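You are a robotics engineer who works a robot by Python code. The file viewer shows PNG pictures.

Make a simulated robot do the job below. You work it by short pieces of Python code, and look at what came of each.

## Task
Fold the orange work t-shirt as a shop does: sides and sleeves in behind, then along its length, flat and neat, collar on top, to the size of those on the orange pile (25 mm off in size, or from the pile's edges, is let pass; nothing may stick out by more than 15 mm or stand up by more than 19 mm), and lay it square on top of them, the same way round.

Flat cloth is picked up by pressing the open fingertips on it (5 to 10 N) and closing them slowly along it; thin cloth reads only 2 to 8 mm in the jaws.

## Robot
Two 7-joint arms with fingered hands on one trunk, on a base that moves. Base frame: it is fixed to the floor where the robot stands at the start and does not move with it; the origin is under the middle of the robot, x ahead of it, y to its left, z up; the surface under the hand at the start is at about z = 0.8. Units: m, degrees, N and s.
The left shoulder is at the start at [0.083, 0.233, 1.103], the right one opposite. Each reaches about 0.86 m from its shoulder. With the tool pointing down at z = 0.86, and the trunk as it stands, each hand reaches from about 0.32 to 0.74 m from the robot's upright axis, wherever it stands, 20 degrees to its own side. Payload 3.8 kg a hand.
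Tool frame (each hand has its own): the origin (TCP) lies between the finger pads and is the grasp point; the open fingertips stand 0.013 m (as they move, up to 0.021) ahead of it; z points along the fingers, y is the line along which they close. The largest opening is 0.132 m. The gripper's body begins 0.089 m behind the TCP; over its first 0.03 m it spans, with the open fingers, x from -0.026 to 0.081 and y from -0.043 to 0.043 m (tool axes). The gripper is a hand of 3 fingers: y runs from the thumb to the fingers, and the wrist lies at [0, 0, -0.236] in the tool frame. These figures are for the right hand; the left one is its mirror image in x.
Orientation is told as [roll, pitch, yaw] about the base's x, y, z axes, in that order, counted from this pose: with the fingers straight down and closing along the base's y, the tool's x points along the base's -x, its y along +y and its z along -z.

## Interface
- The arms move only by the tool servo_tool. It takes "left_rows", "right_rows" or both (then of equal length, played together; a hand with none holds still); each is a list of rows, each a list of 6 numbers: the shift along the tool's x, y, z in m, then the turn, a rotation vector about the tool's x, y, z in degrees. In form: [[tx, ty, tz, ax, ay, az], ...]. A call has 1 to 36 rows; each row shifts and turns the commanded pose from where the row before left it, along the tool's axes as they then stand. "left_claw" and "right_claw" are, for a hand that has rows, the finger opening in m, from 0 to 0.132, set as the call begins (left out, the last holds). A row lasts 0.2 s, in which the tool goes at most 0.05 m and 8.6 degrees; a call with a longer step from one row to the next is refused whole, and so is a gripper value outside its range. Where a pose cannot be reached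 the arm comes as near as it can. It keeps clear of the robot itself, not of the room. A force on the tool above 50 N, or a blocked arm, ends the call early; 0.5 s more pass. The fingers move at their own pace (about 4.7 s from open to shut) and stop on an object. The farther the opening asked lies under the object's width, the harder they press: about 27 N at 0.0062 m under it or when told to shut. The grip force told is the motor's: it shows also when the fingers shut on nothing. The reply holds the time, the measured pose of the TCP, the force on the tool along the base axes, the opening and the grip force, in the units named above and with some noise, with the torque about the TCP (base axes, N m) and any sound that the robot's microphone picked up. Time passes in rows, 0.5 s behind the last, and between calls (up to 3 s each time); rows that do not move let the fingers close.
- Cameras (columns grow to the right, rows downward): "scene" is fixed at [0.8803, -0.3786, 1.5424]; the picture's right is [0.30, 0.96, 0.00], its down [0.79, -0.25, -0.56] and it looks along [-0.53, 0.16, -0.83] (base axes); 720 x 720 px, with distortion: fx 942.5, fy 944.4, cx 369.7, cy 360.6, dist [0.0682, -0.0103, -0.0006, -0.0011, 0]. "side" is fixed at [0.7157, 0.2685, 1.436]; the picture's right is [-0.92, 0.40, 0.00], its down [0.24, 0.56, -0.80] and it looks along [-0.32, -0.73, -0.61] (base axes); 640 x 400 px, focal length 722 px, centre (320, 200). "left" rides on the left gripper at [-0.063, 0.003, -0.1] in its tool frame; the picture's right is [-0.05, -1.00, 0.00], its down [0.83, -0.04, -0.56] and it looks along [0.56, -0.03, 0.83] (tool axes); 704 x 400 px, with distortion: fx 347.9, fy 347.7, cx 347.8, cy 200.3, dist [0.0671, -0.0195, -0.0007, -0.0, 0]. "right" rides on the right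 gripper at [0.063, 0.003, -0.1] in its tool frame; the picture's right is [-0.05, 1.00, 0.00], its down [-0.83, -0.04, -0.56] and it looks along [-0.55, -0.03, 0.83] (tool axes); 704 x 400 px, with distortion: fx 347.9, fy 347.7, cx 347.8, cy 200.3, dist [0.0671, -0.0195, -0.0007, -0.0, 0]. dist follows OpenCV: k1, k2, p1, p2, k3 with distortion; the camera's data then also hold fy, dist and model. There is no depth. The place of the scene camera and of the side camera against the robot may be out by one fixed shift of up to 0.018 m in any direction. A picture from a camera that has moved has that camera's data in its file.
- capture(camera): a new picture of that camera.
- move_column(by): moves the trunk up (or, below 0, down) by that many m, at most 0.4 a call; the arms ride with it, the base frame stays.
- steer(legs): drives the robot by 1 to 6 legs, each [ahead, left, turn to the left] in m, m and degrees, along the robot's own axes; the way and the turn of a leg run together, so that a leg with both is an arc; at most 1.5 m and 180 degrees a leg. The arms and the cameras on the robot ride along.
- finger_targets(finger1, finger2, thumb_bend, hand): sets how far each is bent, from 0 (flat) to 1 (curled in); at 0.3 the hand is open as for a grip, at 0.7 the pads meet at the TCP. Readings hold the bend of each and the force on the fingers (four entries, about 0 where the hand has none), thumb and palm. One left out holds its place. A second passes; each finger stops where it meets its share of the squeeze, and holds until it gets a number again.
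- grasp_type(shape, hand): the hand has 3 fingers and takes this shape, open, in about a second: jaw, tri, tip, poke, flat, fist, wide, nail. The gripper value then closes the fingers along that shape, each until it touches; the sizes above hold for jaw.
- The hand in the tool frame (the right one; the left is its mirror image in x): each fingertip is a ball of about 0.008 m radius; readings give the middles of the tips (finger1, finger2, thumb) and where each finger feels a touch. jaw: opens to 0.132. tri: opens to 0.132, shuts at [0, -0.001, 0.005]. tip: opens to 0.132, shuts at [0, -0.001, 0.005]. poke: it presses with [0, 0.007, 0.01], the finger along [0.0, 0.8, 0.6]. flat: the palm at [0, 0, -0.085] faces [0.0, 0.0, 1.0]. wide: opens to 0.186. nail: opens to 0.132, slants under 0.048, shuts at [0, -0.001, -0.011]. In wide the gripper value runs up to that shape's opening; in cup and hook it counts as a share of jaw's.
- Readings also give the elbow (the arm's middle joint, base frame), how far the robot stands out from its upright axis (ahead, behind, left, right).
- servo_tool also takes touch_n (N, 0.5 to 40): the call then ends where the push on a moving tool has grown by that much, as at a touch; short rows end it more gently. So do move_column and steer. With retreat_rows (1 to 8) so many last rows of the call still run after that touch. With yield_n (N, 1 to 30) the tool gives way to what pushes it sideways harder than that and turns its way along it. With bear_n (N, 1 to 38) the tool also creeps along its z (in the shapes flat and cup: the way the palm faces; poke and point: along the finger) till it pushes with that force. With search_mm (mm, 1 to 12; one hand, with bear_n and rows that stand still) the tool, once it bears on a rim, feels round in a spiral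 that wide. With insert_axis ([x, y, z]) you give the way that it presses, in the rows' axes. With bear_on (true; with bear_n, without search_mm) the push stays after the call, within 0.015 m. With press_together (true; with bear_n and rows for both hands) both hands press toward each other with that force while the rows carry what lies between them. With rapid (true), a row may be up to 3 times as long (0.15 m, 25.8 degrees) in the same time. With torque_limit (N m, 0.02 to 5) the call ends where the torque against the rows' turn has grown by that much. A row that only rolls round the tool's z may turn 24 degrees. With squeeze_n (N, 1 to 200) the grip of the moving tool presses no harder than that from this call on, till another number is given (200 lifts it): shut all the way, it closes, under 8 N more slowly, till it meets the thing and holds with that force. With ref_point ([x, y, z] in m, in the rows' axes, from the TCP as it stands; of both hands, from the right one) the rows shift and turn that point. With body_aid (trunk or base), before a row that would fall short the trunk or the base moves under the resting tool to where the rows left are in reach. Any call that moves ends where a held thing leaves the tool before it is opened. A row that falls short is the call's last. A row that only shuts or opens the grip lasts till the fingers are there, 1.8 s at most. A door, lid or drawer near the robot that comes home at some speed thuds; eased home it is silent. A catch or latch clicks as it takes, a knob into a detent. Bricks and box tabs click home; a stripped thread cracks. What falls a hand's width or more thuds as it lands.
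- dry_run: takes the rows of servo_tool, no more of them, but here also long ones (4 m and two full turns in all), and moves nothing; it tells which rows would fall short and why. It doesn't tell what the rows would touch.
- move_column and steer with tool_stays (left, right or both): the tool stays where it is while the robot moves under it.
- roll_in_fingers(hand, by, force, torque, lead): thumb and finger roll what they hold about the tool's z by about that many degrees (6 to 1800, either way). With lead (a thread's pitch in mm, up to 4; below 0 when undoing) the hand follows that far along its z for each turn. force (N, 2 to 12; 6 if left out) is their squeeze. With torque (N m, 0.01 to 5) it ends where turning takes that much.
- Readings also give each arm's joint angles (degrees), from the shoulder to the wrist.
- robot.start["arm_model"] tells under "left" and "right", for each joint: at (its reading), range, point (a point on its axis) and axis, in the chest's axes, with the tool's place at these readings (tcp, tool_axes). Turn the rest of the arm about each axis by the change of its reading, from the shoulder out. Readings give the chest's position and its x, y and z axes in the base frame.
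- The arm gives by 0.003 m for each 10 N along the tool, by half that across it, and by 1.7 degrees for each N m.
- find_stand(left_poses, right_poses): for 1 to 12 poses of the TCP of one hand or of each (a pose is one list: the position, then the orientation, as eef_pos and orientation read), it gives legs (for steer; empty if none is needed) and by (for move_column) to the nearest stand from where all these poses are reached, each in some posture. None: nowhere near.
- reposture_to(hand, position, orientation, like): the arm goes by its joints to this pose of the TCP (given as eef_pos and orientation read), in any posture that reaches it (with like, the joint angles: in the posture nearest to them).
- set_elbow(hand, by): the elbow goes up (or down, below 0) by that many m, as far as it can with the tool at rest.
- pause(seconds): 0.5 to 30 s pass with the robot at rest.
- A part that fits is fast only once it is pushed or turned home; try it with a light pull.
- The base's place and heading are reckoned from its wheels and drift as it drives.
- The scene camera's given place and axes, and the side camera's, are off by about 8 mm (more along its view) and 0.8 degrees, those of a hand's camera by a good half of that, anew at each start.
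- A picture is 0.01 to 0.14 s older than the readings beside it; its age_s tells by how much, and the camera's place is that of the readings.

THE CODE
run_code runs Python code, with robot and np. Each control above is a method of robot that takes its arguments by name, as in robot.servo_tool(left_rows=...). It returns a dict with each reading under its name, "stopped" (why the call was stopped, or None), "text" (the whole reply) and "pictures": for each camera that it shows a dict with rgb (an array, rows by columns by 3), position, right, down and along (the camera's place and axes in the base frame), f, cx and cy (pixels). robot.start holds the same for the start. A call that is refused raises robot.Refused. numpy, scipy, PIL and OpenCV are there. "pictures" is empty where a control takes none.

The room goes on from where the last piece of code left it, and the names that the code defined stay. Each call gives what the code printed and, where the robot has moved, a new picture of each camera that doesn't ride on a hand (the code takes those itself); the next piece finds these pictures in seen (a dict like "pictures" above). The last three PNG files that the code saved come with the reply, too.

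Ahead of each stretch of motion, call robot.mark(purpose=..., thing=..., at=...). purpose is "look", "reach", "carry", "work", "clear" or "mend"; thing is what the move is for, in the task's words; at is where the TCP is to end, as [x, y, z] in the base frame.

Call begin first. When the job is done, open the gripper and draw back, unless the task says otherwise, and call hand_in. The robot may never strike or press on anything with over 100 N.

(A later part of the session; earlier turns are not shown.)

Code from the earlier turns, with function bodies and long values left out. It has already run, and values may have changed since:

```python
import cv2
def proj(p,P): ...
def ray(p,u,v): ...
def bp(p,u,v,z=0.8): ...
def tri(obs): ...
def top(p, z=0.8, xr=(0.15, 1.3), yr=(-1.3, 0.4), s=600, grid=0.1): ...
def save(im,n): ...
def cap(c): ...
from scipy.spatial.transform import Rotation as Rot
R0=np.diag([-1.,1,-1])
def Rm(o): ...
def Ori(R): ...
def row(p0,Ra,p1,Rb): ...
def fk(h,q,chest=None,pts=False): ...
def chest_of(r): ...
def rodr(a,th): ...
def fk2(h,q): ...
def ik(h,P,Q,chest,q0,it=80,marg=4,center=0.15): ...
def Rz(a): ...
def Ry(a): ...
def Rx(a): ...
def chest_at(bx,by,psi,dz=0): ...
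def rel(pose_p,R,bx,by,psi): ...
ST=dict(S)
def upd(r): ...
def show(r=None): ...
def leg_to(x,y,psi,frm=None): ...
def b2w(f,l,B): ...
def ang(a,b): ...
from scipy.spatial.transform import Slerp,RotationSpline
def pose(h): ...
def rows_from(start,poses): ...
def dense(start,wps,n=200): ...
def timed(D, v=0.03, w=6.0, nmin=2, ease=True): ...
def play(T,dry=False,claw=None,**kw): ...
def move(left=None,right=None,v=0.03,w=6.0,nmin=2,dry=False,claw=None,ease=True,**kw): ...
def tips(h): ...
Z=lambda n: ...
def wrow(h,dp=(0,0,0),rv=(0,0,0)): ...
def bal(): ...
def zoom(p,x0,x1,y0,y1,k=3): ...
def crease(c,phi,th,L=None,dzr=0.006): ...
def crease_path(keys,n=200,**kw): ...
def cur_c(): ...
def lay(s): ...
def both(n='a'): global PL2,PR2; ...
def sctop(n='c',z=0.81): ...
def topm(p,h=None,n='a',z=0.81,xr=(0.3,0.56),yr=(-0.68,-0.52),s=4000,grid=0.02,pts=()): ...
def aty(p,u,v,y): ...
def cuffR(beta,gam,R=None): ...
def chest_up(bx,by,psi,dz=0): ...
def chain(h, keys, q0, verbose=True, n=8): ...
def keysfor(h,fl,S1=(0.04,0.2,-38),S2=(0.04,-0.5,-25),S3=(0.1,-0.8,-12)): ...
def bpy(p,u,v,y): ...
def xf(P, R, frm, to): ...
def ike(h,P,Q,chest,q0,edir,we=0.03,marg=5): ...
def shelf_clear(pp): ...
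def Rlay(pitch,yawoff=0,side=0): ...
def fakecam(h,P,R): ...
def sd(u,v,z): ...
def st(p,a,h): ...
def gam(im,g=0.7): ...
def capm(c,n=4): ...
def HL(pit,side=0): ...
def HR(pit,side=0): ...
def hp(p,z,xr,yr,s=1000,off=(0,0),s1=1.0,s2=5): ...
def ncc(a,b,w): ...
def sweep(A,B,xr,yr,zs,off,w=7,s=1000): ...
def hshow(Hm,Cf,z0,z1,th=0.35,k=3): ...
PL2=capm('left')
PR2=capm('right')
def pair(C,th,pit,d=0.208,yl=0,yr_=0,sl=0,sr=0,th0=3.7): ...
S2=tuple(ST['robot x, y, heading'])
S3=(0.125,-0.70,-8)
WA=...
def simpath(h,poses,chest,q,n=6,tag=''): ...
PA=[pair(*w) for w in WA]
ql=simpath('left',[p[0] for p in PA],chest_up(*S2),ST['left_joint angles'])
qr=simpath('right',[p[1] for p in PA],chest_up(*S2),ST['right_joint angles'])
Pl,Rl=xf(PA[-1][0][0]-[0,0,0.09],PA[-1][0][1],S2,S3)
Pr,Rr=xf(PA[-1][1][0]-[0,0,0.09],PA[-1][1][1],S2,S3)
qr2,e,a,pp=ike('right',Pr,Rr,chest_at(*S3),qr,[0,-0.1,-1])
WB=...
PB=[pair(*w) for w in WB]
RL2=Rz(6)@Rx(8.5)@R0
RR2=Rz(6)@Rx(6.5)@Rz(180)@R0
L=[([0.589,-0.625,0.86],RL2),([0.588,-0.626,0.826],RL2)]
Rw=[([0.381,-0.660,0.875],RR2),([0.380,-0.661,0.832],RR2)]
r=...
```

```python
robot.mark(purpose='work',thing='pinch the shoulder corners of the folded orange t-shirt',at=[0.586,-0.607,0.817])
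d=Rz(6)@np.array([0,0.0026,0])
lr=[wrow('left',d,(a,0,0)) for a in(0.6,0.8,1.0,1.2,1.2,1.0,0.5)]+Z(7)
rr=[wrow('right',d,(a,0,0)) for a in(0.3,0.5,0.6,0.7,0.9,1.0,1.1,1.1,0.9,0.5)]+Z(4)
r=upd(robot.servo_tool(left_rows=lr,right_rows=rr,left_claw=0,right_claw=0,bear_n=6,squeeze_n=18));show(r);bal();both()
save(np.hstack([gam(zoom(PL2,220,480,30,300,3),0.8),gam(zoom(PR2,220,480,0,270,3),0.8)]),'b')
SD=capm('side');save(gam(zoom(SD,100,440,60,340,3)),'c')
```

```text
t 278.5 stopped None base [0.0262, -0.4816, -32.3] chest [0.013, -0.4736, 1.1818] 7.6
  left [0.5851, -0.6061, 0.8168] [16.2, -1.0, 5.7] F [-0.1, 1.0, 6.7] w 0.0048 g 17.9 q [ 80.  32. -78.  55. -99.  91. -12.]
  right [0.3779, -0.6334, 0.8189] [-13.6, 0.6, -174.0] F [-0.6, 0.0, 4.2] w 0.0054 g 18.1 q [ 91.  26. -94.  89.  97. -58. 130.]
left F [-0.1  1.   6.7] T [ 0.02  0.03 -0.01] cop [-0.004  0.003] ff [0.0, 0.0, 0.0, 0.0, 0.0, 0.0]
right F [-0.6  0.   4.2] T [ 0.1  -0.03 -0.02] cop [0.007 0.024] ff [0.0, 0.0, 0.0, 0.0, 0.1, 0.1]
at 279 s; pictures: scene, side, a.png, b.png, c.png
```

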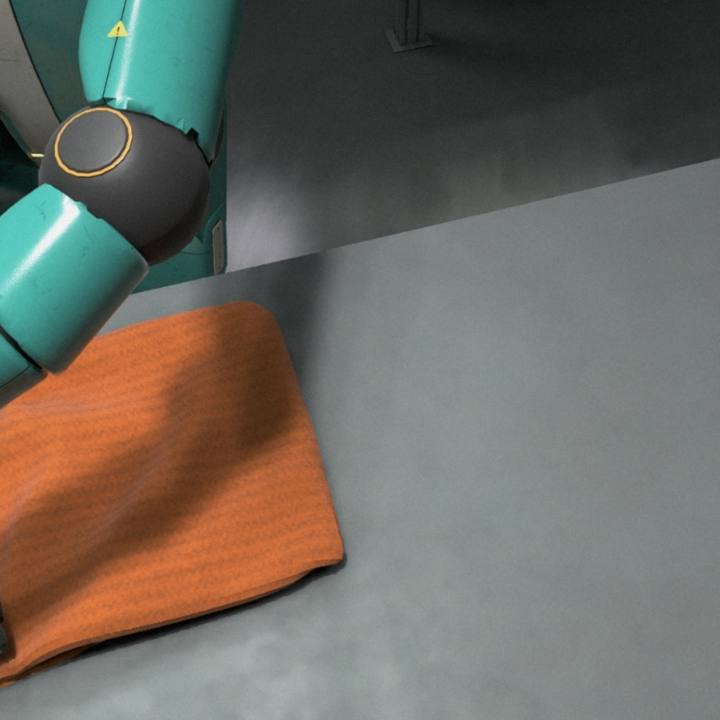

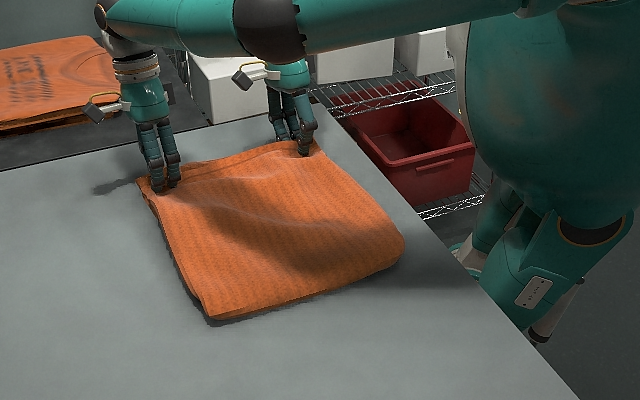

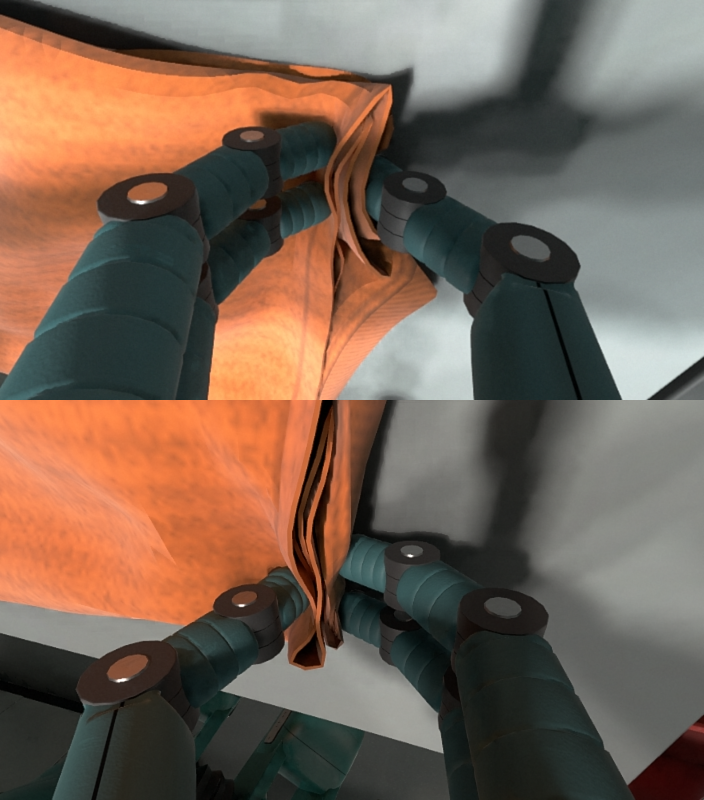

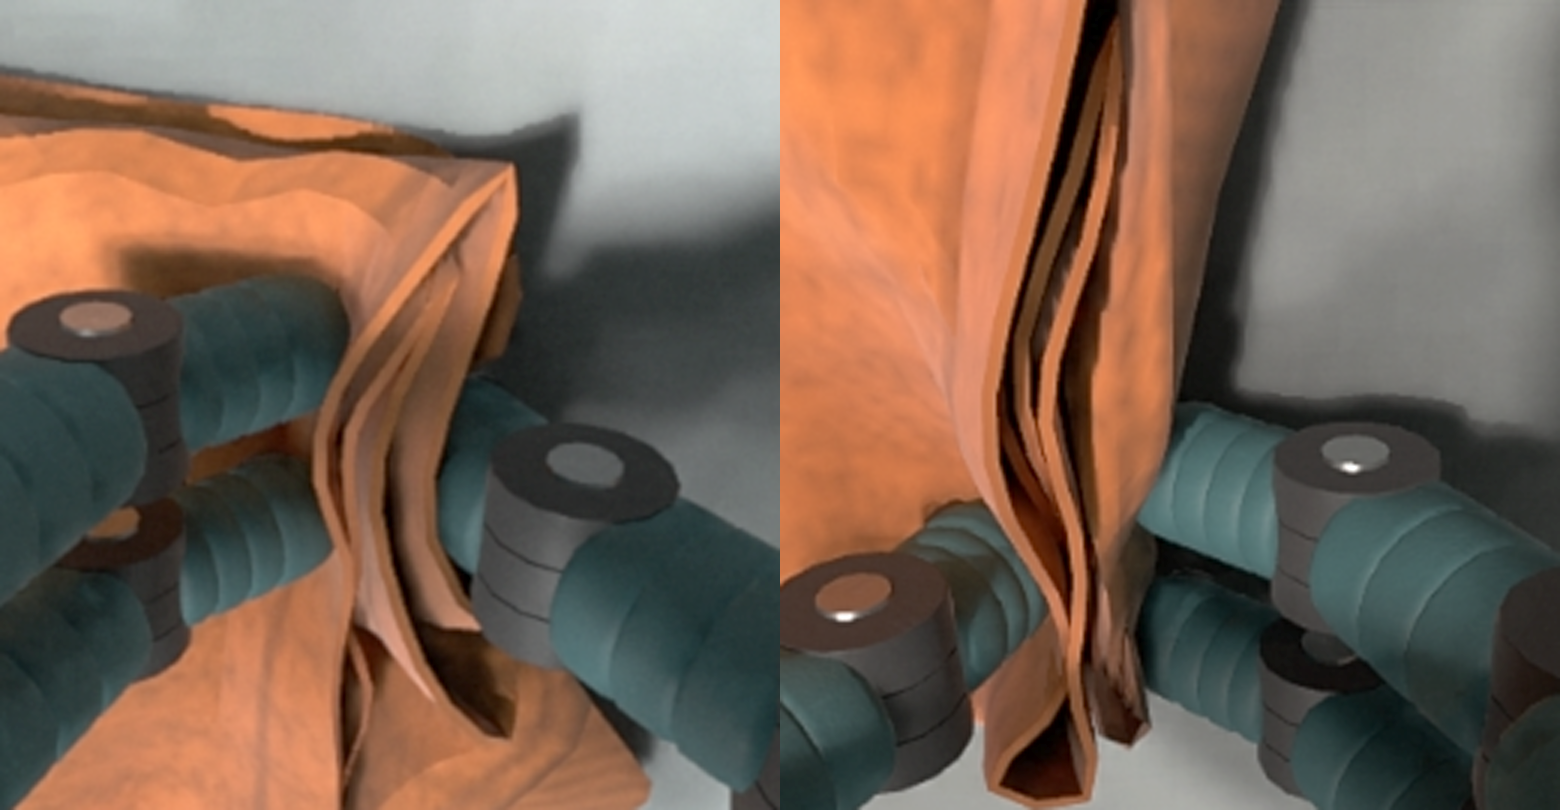

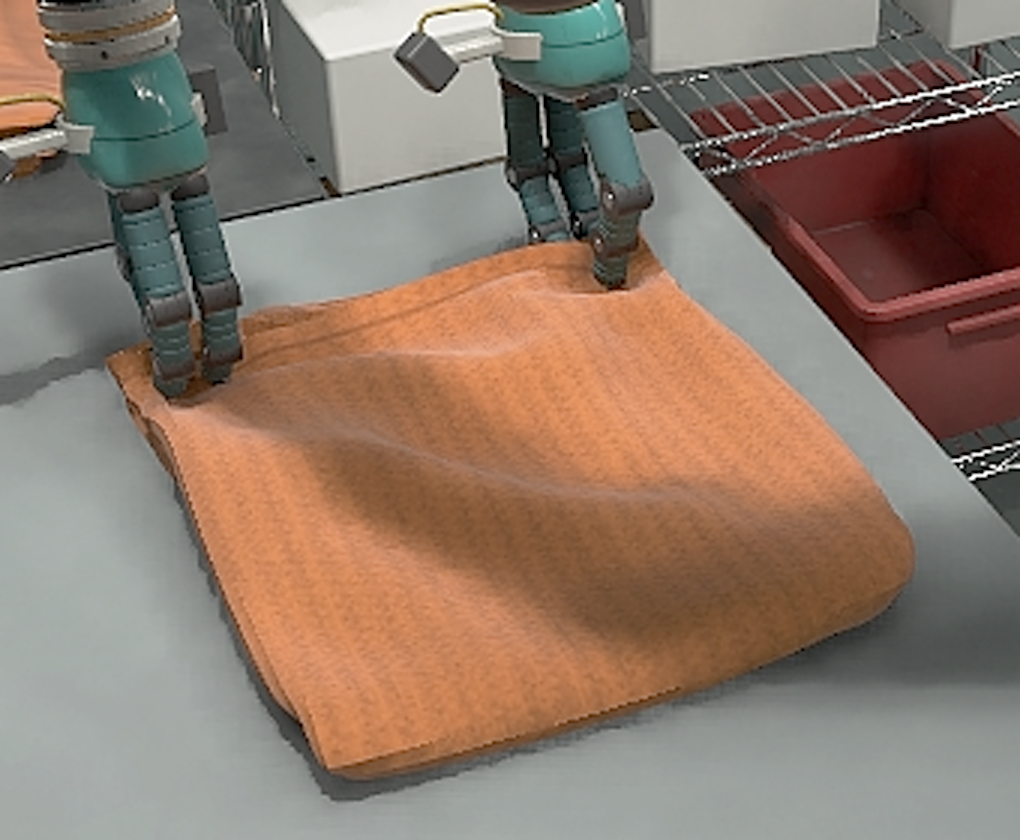

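```python
pl,Rl=pose('left');pr,Rr=pose('right')
robot.mark(purpose='carry',thing='folded orange t-shirt to the orange pile',at=[0.925,-0.89,1.14])
L=[(pl+[0,0.003,0.025],HL(14)),(pl+[-0.001,0.018,0.08],HL(6))];Rw=[(pr+[0,0.003,0.025],HR(12)),(pr+[-0.002,0.018,0.08],HR(6))]
r=move(left=L,right=Rw,v=0.015,dry=True)
if 'every row' in r['text']:
    move(left=L,right=Rw,v=0.015);bal();both()
    save(np.hstack([gam(zoom(PL2,220,520,30,330,3),0.8),gam(zoom(PR2,220,520,0,300,3),0.8)]),'b')
    SD=capm('side');save(gam(zoom(SD,100,440,60,340,3)),'c')
```

```text
8 rows: every row is in reach []
t 280.7 stopped None base [0.0262, -0.4816, -32.3] chest [0.0139, -0.4737, 1.1817] 7.7
  left [0.5845, -0.5875, 0.895] [6.0, -0.1, 6.1] F [-0.3, 0.3, -0.7] w 0.0044 g 17.5 q [ 81.  48. -72.  77. -94.  90.  -6.]
  right [0.376, -0.6148, 0.8975] [-5.6, -0.3, -174.3] F [0.0, 0.2, -0.4] w 0.0048 g 18.1 q [102.  24. -92.  94.  99. -68. 140.]
left F [-0.3  0.3 -0.7] T [-0.02  0.05  0.  ] cop [-0.1  -0.04] ff [0.0, 0.0, 0.0, 0.1, 0.0, 0.1]
right F [ 0.   0.2 -0.4] T [ 0.   -0.08 -0.01] cop [0.16 0.  ] ff [0.0, 0.1, 0.0, 0.0, 0.0, 0.0]
at 281 s; pictures: scene, side, a.png, b.png, c.png
```

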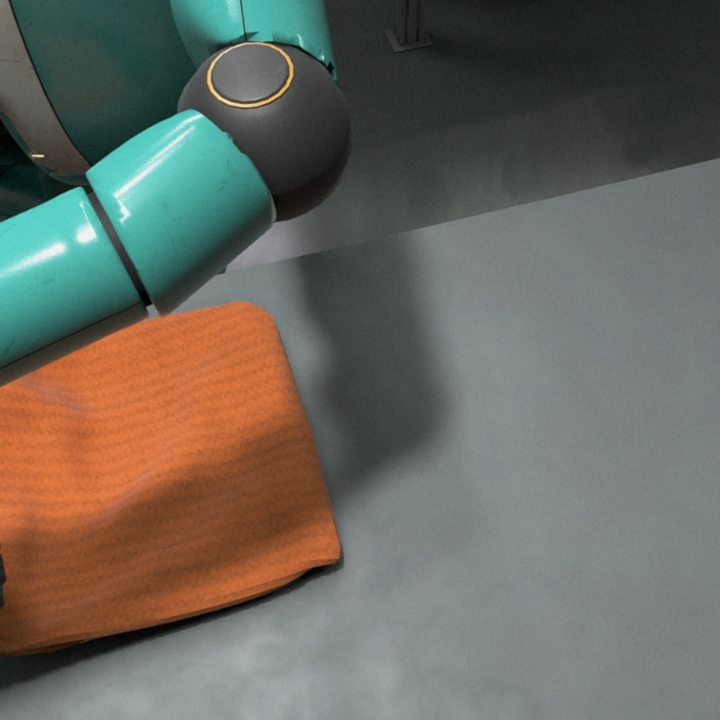

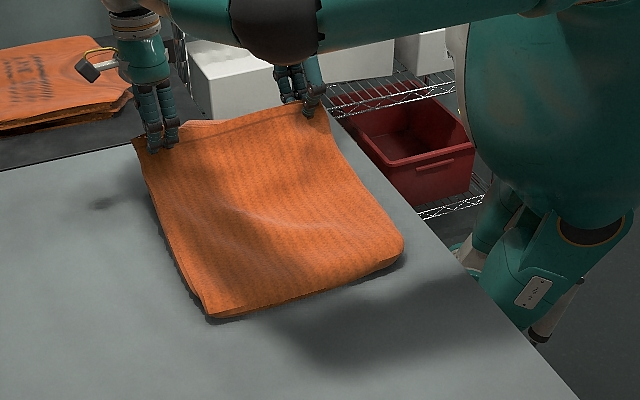

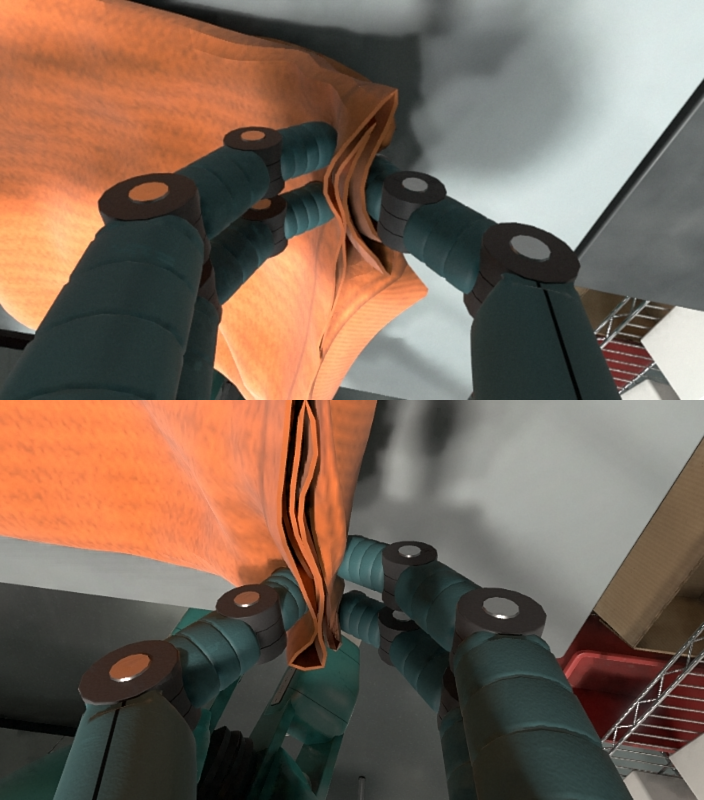

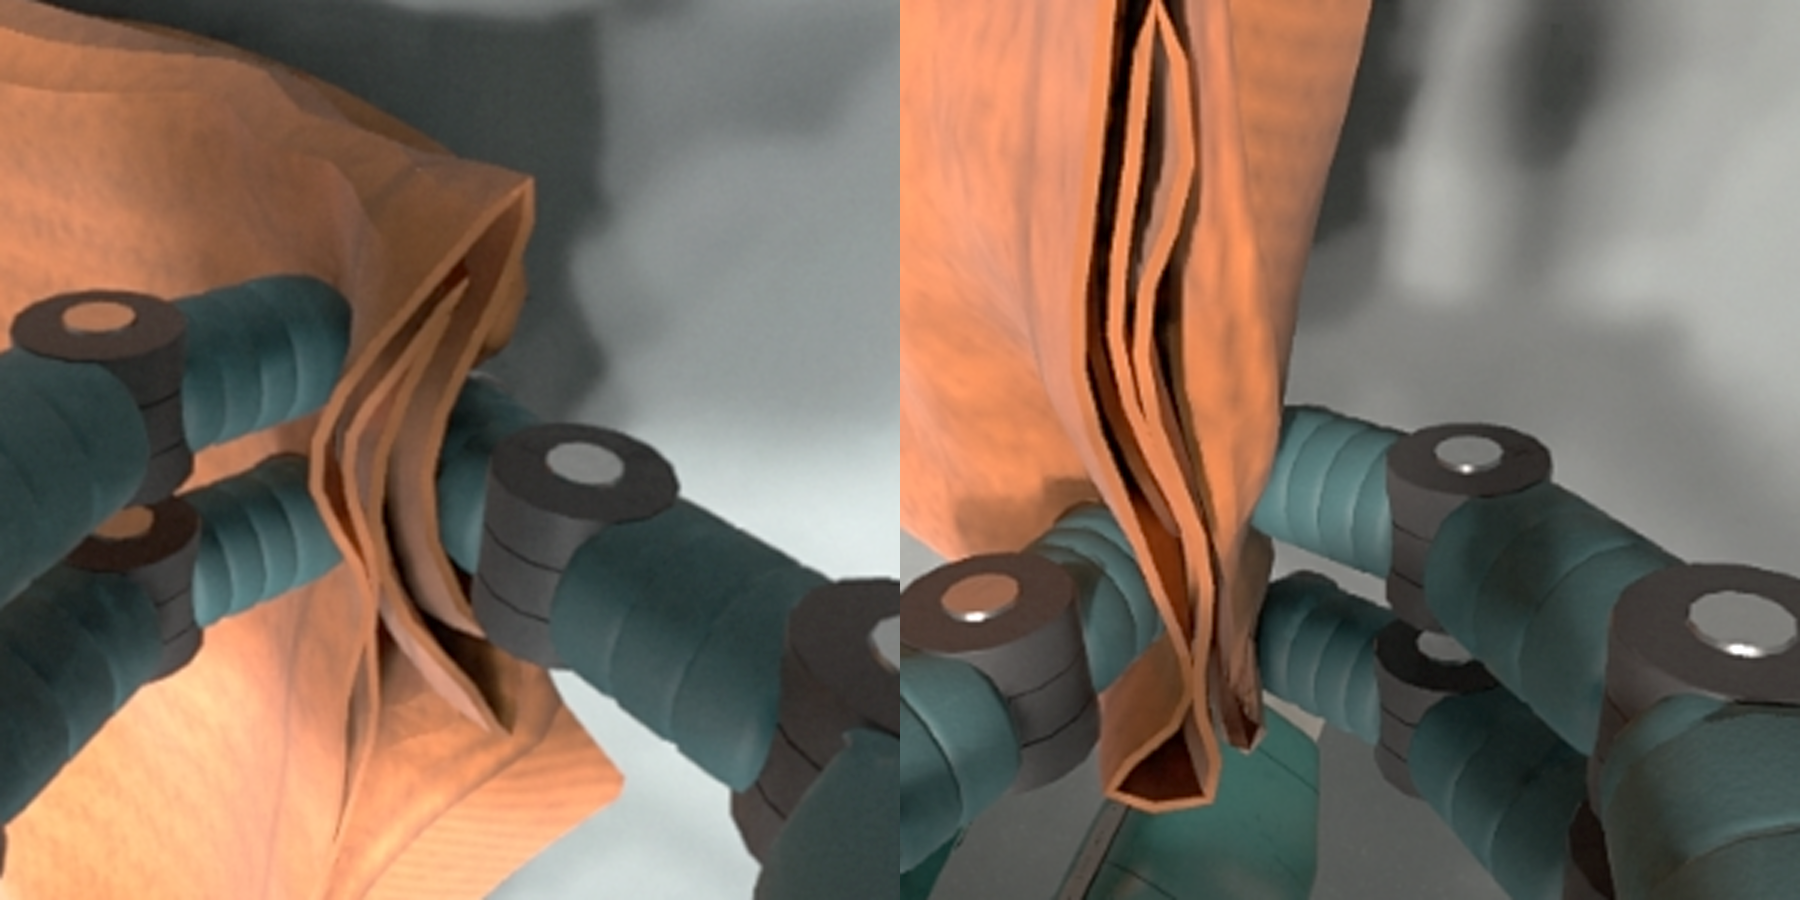

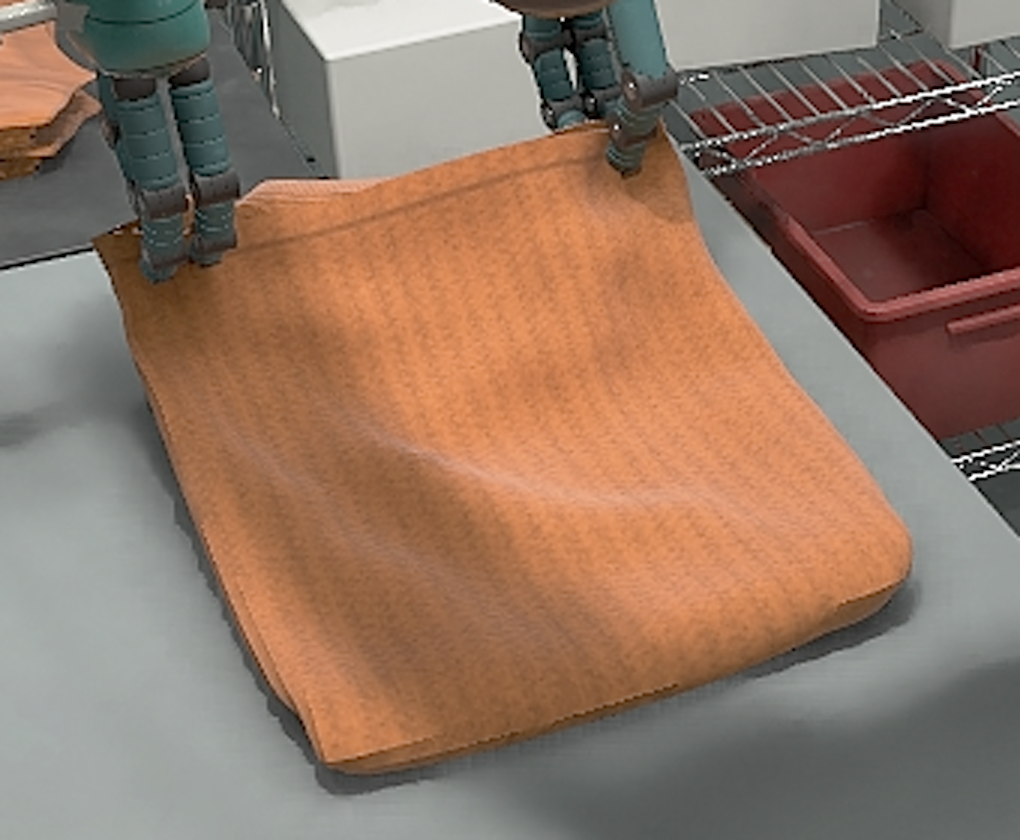

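```python
D0=0.210;TH0=1.5
def pr_(C,th,pit,yl=0,yr_=0,sl=0,sr=0,d=D0): return pair(C,th,pit,d,yl,yr_,sl,sr,TH0)
W=[pr_((0.478,-0.545,1.0),7.5,0),pr_((0.478,-0.51,1.10),8,6),pr_((0.483,-0.52,1.19),14,20)]
L=[w[0] for w in W];Rw=[w[1] for w in W]
r=move(left=L,right=Rw,v=0.022,dry=True)
if 'every row' in r['text']:
    move(left=L,right=Rw,v=0.022);bal();both();print(ST['right_elbow'])
    SD=capm('side');save(gam(cv2.resize(SD['rgb'],None,fx=2,fy=2,interpolation=cv2.INTER_CUBIC)),'c')
```

```text
17 rows: every row is in reach []
t 284.6 stopped None base [0.0262, -0.4816, -32.3] chest [0.0149, -0.4743, 1.181] 7.9
  left [0.587, -0.4942, 1.1898] [-20.1, 0.2, 12.5] F [0.1, -0.4, -0.7] w 0.0041 g 17.9 q [ 91.  81. -49.  95. -72.  96.  -4.]
  right [0.3801, -0.5461, 1.1901] [19.8, 0.2, -167.4] F [0.5, -0.1, -0.4] w 0.0048 g 18.0 q [ 139.   12.  -78.   73.  115. -103.  134.]
left F [ 0.1 -0.4 -0.7] T [ 0.06  0.08 -0.03] cop [-0.16  0.12] ff [0.0, 0.0, 0.1, 0.0, 0.0, 0.0]
right F [ 0.5 -0.1 -0.4] T [ 0.04  0.03 -0.02] cop [-0.06  0.08] ff [0.0, 0.1, 0.1, 0.1, 0.0, 0.0]
[0.185, -0.7091, 1.398]
at 285 s; pictures: scene, side, a.png, c.png
```

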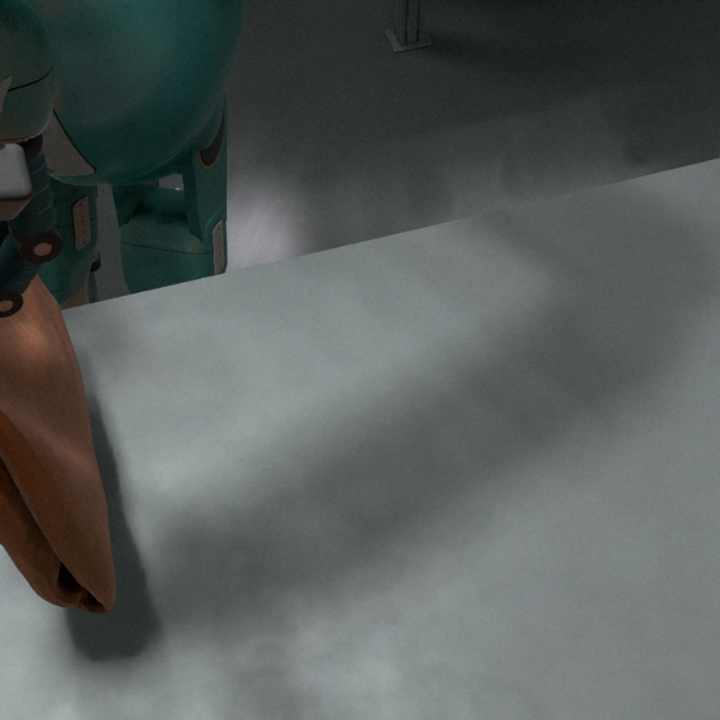

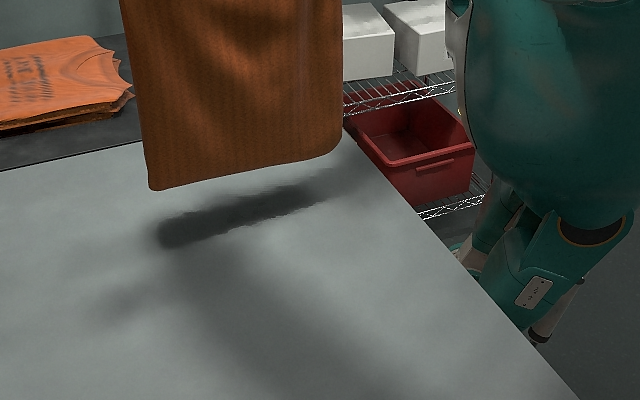

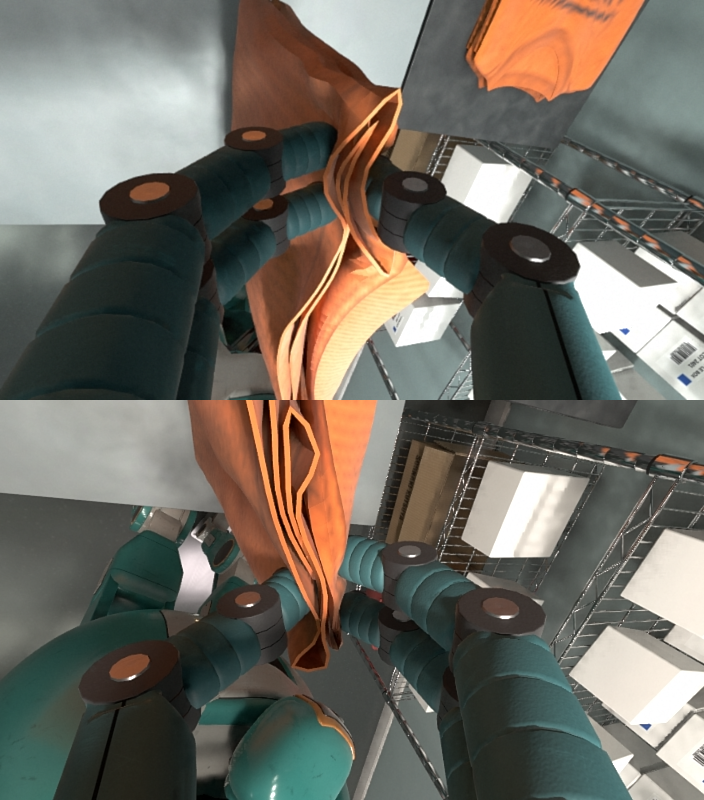

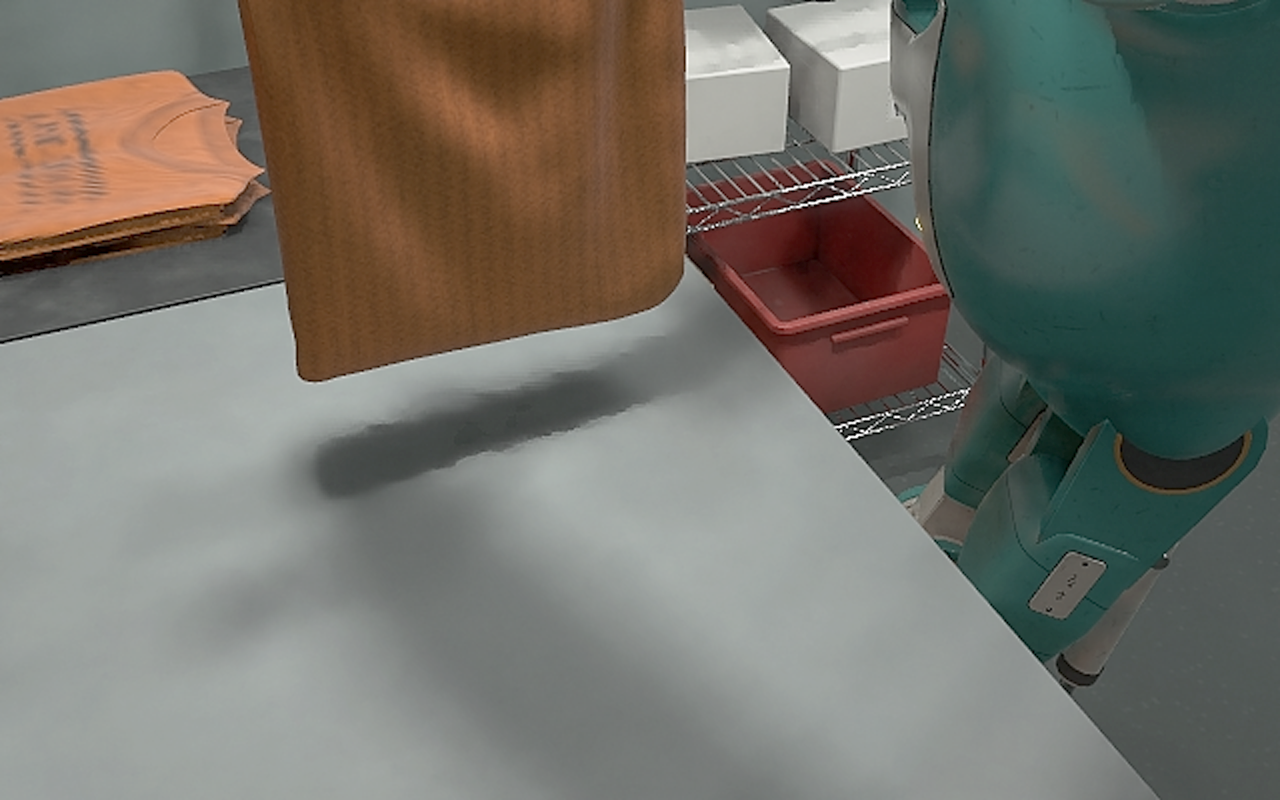

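```python
PLh=capm('left');PRh=capm('right');S=capm('scene')
print('bottom far',tri([(S,100,609),(SD,154,190)]))
save(zoom(PLh,440,704,0,200,4),'a');topm(PLh,None,'b',z=0.832,xr=(0.42,0.8),yr=(-1.22,-0.72),s=2000,grid=0.02)
print('post',[np.round(bpy(PRh,u,v,-1.11),3) for u,v in[(430,20),(560,42),(690,68)]],[np.round(bpy(PLh,u,v,-1.11),3) for u,v in[(480,143),(600,205),(690,258)]])
print('deck',[np.round(bpy(PRh,u,v,-1.11),3) for u,v in[(660,72),(600,170),(570,220)]])
```

```text
bottom far (array([ 0.611, -0.492,  0.891]), [np.float64(0.002377253613978323), np.float64(0.002377253613978454)])
post [array([ 0.425, -1.11 ,  0.309]), array([ 0.426, -1.11 ,  0.755]), array([ 0.421, -1.11 ,  0.966])] [array([ 0.427, -1.11 ,  0.644]), array([ 0.447, -1.11 ,  0.956]), array([ 0.448, -1.11 ,  1.095])]
deck [array([ 0.41 , -1.11 ,  0.935]), array([ 0.255, -1.11 ,  0.931]), array([ 0.155, -1.11 ,  0.929])]
at 285 s; pictures: a.png, b.png
```

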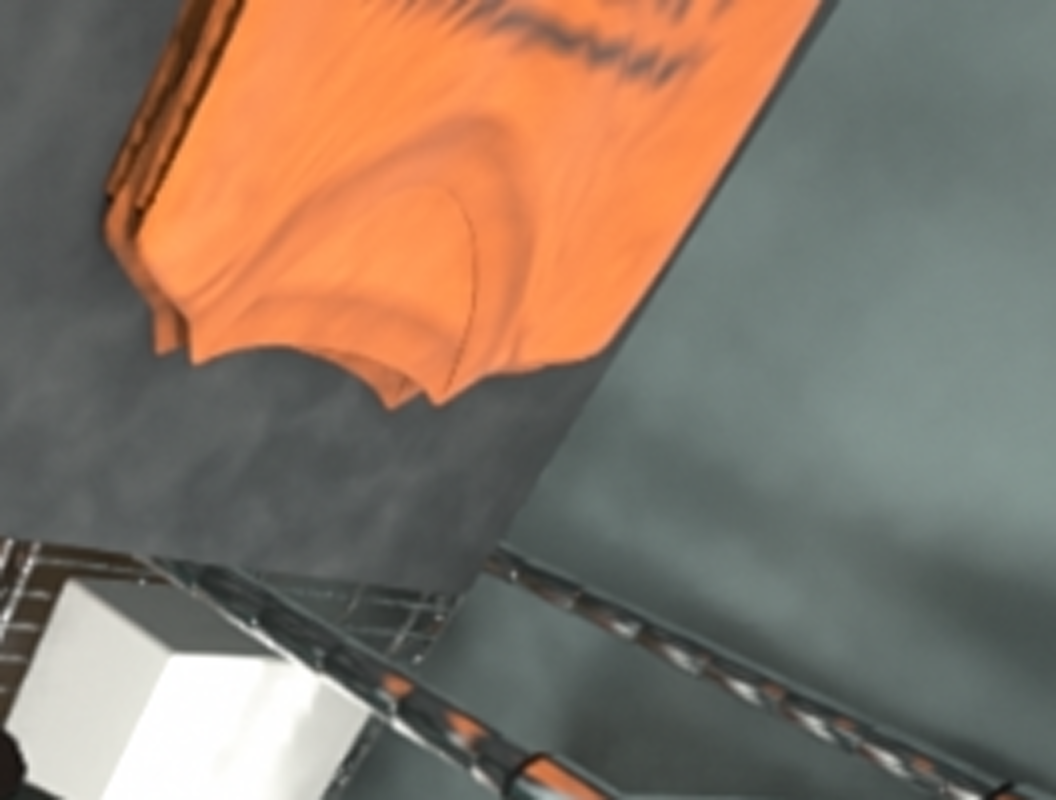

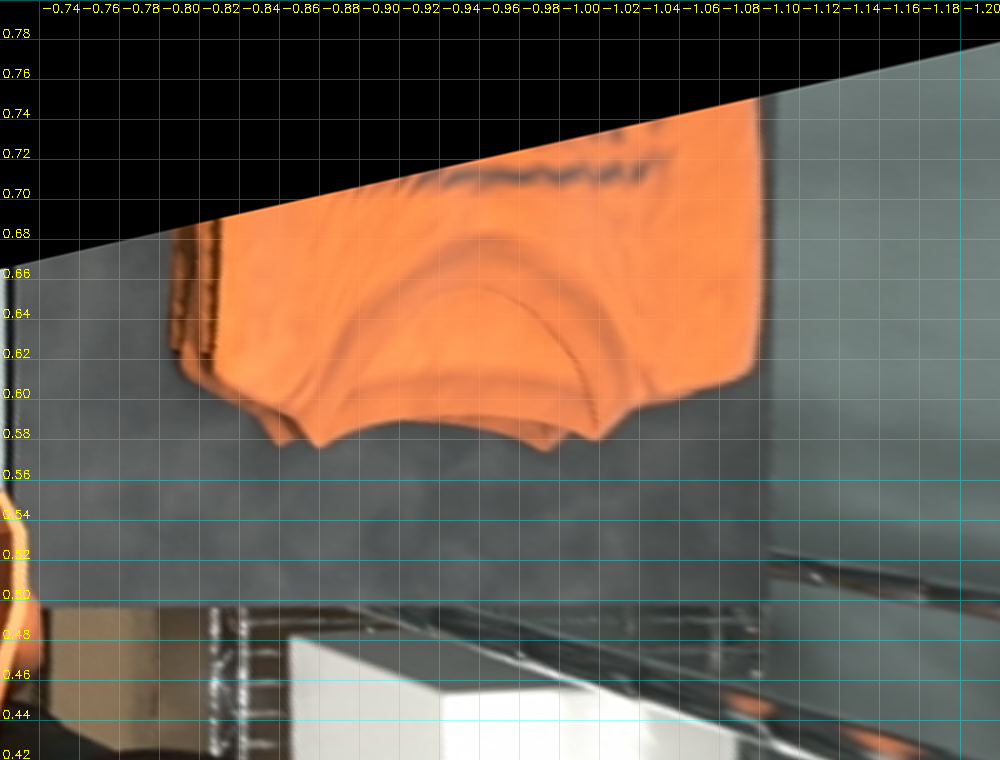

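```python
S2=tuple(ST['robot x, y, heading']);S3=(0.12,-0.645,-13)
cur=(pose('left'),pose('right'))
WA=[((0.515,-0.565,1.245),32,40),((0.555,-0.63,1.28),54,60),((0.59,-0.69,1.29),72,76)]
PA=[cur]+[pr_(*w) for w in WA]
ql=simpath('left',[p[0] for p in PA],chest_up(*S2),ST['left_joint angles'])
qr=simpath('right',[p[1] for p in PA],chest_up(*S2),ST['right_joint angles'])
q=qr
for ed in[(0,-1,0.5),(0,-1,0),(0,-1,-1),(0,0,-1)]:
    q,e,a,pp=ike('right',PA[-1][1][0],PA[-1][1][1],chest_up(*S2),q,Rz(-10)@np.array(ed,float));print(' swivel',ed,np.round(q),round(e,3),np.round(pp[3],2),round(shelf_clear(pp),3))
Pl,Rl=xf(PA[-1][0][0]-[0,0,0.09],PA[-1][0][1],S2,S3);Pr,Rr=xf(PA[-1][1][0]-[0,0,0.09],PA[-1][1][1],S2,S3)
qr2,e,a,pp=ike('right',Pr,Rr,chest_at(*S3),q,[0,0,-1]);print('elbow down',np.round(qr2),e,np.round(pp[3],2),shelf_clear(pp),Pr)
WB=[((0.85,-0.87,1.19),92,78,-15,-15),((0.925,-0.99,1.15),92,78,-30,-30),((0.83,-0.99,1.06),92,66,-22,-26,-3,-6),((0.73,-0.99,0.97),92,54,-12,-20,-5,-12),((0.635,-0.99,0.875),92,42,-4,-12,-5,-18)]
PB=[pr_(*w) for w in WB]
simpath('left',[(Pl,Rl)]+[p[0] for p in PB],chest_at(*S3),ql)
simpath('right',[(Pr,Rr)]+[p[1] for p in PB],chest_at(*S3),qr2)
r=move(left=[p[0] for p in PA[1:]],right=[p[1] for p in PA[1:]],v=0.022,w=5,dry=True)
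```

```text
l0 [ 92  81 -51  94 -72  95  -5] err 0.000 sw 0.47 elb [ 0.46 -0.17  1.28] wr [ 0.57 -0.41  1.41] clear 0.589
 l1 [ 94  90 -52 104 -76  75  15] err 0.000 sw 0.43 elb [ 0.43 -0.13  1.3 ] wr [ 0.53 -0.38  1.43] clear 0.591
 l2 [  98   88  -55  119 -109   69   56] err 0.000 sw 0.37 elb [ 0.44 -0.14  1.3 ] wr [ 0.45 -0.42  1.4 ] clear 0.551
 l3 [ 105   72  -67  123 -141   89   85] err 0.000 sw 0.35 elb [ 0.47 -0.22  1.31] wr [ 0.41 -0.51  1.35] clear 0.485
 r0 [ 139   13  -80   73  116 -102  133] err 0.000 sw 0.53 elb [ 0.18 -0.71  1.4 ] wr [ 0.36 -0.47  1.41] clear 0.308
 r1 [146  18 -88  78 102 -99 111] err 0.000 sw 0.52 elb [ 0.15 -0.71  1.44] wr [ 0.35 -0.49  1.43] clear 0.304
 r2 [140  34 -92  95  73 -83  98] err 0.000 sw 0.46 elb [ 0.13 -0.81  1.43] wr [ 0.33 -0.59  1.4 ] clear 0.214
 r3 [124  46 -89 100  42 -62  91] err 0.000 sw 0.44 elb [ 0.11 -0.9   1.37] wr [ 0.34 -0.71  1.35] clear 0.119
 swivel (0, -1, 0.5) [126.  46. -91. 100.  42. -61.  93.] 0.0 [ 0.11 -0.9   1.38] 0.123
 swivel (0, -1, 0) [107.  43. -66. 100.  35. -73.  76.] 0.0 [ 0.13 -0.92  1.29] 0.097
 swivel (0, -1, -1) [ 84.  21. -29.  99.  14. -88.  44.] 0.0 [ 0.19 -0.87  1.15] 0.145
 swivel (0, 0, -1) [ 76. -13.   3.  99. -15. -87.   7.] 0.0 [ 0.22 -0.72  1.07] 0.279
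elbow down [ 93. -13.   2. 109. -21. -96.   3.] 7.377170768498362e-05 [ 0.43 -0.79  0.97] 0.10291107079854564 [ 0.723 -0.76   1.2  ]
 l0 [ 121   79  -59  132 -137   99   84] err 0.000 sw 0.30 elb [ 0.5  -0.26  1.2 ] wr [ 0.49 -0.55  1.26] clear 0.489
 l1 [ 127   49  -76   91 -148   71   79] err 0.000 sw 0.48 elb [ 0.56 -0.42  1.2 ] wr [ 0.62 -0.71  1.24] clear 0.369
 l2 [ 127   30  -83   52 -140   36   67] err 0.000 sw 0.58 elb [ 0.56 -0.52  1.17] wr [ 0.72 -0.77  1.2 ] clear 0.365
 l3 [ 127   32  -88   77 -141   60   87] err 0.000 sw 0.52 elb [ 0.56 -0.51  1.18] wr [ 0.63 -0.8   1.15] clear 0.288
 l4 [ 127   26  -91   87 -133   77  104] err 0.000 sw 0.49 elb [ 0.55 -0.54  1.17] wr [ 0.54 -0.83  1.11] clear 0.219
 l5 [ 125   18  -93   90 -123   83  118] err 0.000 sw 0.48 elb [ 0.54 -0.58  1.14] wr [ 0.47 -0.86  1.05] clear 0.179
 r0 [ 93 -11   0 109 -19 -97   6] err 0.000 sw 0.41 elb [ 0.43 -0.8   0.97] wr [ 0.49 -0.76  1.26] clear 0.103
 r1 [ 95  11  10  83 -10 -73   9] err 0.000 sw 0.51 elb [ 0.46 -0.92  1.  ] wr [ 0.63 -0.92  1.24] clear 0.098
 r2 [104  19  11  45 -24 -51  25] err 0.000 sw 0.60 elb [ 0.46 -0.95  1.06] wr [ 0.73 -0.98  1.2 ] clear 0.070
 r3 [ 82  17  11  82 -13 -73  10] err 0.000 sw 0.51 elb [ 0.42 -0.97  0.94] wr [ 0.64 -0.99  1.15] clear 0.049
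 r4 [ 66  18  12 105  -6 -89   0] err 0.000 sw 0.43 elb [ 0.36 -0.99  0.86] wr [ 0.55 -1.    1.09] clear 0.032
 r5 [ 50  19  11 118   0 -98  -6] err 0.000 sw 0.37 elb [ 0.28 -1.    0.81] wr [ 0.48 -1.01  1.03] clear 0.015
19 rows: every row is in reach []
at 285 s; pictures: scene, side
```

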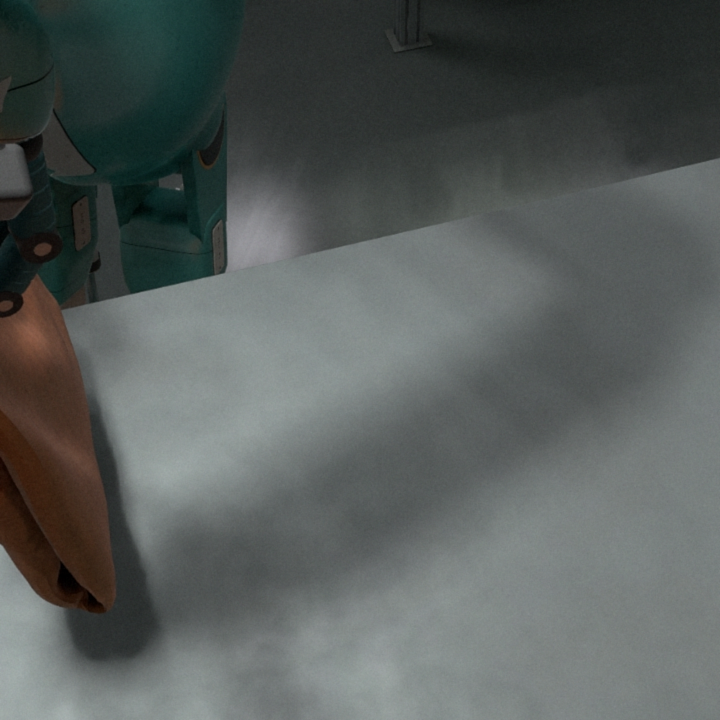

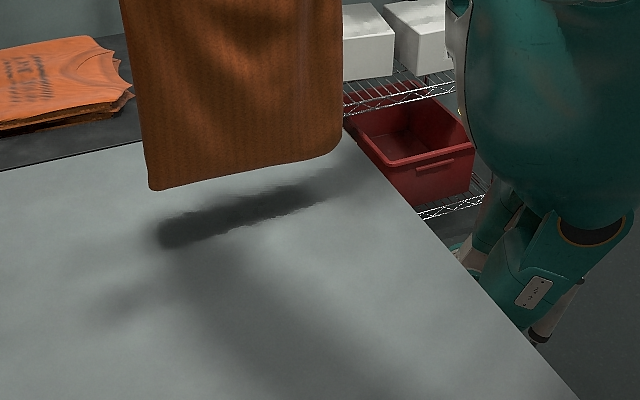

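```python
move(left=[p[0] for p in PA[1:]],right=[p[1] for p in PA[1:]],v=0.022,w=5);bal();both();print(ST['right_elbow'],ST['stands out'])
```

```text
t 289.4 stopped None base [0.0262, -0.4816, -32.3] chest [0.0134, -0.4737, 1.182] 7.6
  left [0.6224, -0.5892, 1.2902] [-75.8, 0.0, 70.7] F [-0.5, -0.4, -0.7] w 0.0041 g 18.0 q [  97.   70.  -57.  123. -143.   94.   80.]
  right [0.5572, -0.7903, 1.2897] [76.2, -0.1, -109.4] F [1.2, 2.7, 0.8] w 0.0041 g 18.1 q [130.  46. -96. 101.  43. -59.  96.]
left F [-0.5 -0.4 -0.7] T [0.07 0.01 0.07] cop [-0.02  0.14] ff [0.1, 0.1, 0.1, 0.0, 0.0, 0.0]
right F [1.2 2.7 0.8] T [-0.02  0.28 -0.47] cop [-0.35  -0.025] ff [0.0, 0.0, 0.0, 0.0, 0.1, 0.0]
[0.1019, -0.8881, 1.3931] [0.63, 0.28, 0.52, 0.36]
at 290 s; pictures: scene, side, a.png
```

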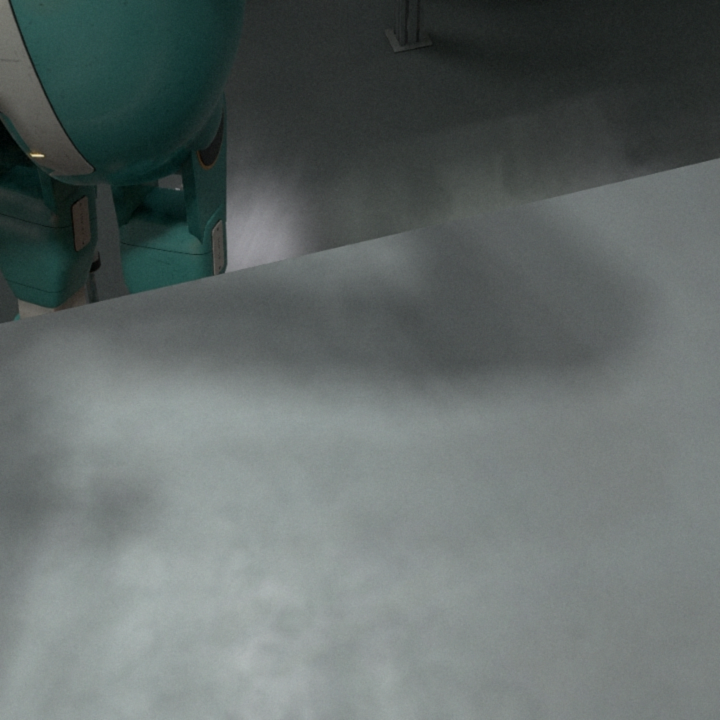

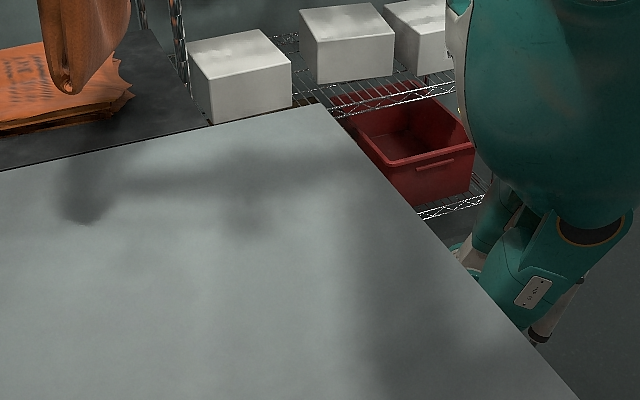

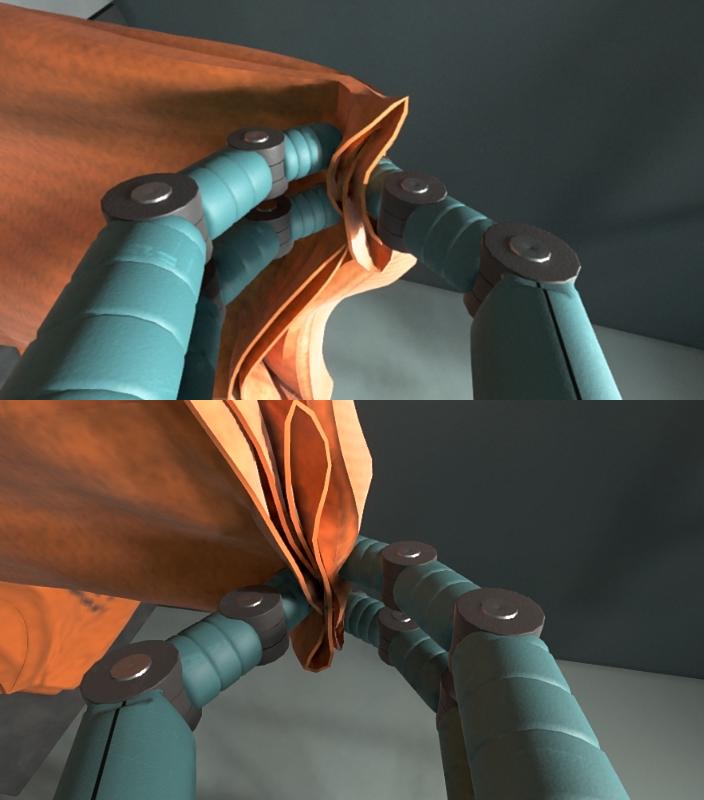

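```python
r=upd(robot.set_elbow(hand='right',by=-0.35));show(r);print(r['text'][:400]);print(ST['right_elbow'],ST['stands out']);bal()
```

```text
t 293.1 stopped None base [0.0262, -0.4816, -32.3] chest [0.0135, -0.474, 1.1818] 7.6
  left [0.6224, -0.5893, 1.2899] [-75.8, 0.0, 70.7] F [-0.4, -0.9, -0.8] w 0.0041 g 18.1 q [  97.   70.  -57.  123. -143.   94.   80.]
  right [0.5572, -0.7901, 1.2893] [75.9, -0.2, -109.3] F [1.4, 3.0, 1.0] w 0.0041 g 18.2 q [ 77.  -3.  -7.  99.  -7. -90.  17.]
time: 293.1
left_eef_pos: [0.6224, -0.5893, 1.2899]
left_orientation: [-75.8, 0.0, 70.7]
left_contact_force: [-0.4, -0.9, -0.8]
left_ft_torque: [0.07, 0.0, 0.12]
left_width: 0.0041
left_gripper_force: 18.1
left_shape: jaw
left_bend: [0.7, 0.71, 0.69]
left_finger forces: [0.0, 0.0, 0.0, 0.1, 0.1, 0.0]
left_fingertips: [[-0.0127, 0.0076, 0.0046], [0.0123, 0.0067, 0.0032], [-0.0002, -0.0088, 0.0029]]
[0.2159, -0.768, 1.08] [0.63, 0.28, 0.52, 0.32]
left F [-0.4 -0.9 -0.8] T [0.07 0.   0.12] cop [-0.    0.14] ff [0.0, 0.0, 0.0, 0.1, 0.1, 0.0]
right F [1.4 3.  1. ] T [-0.01  0.33 -0.52] cop [-0.33 -0.01] ff [0.1, 0.0, 0.0, 0.1, 0.1, 0.0]
at 293 s; pictures: scene, side
```

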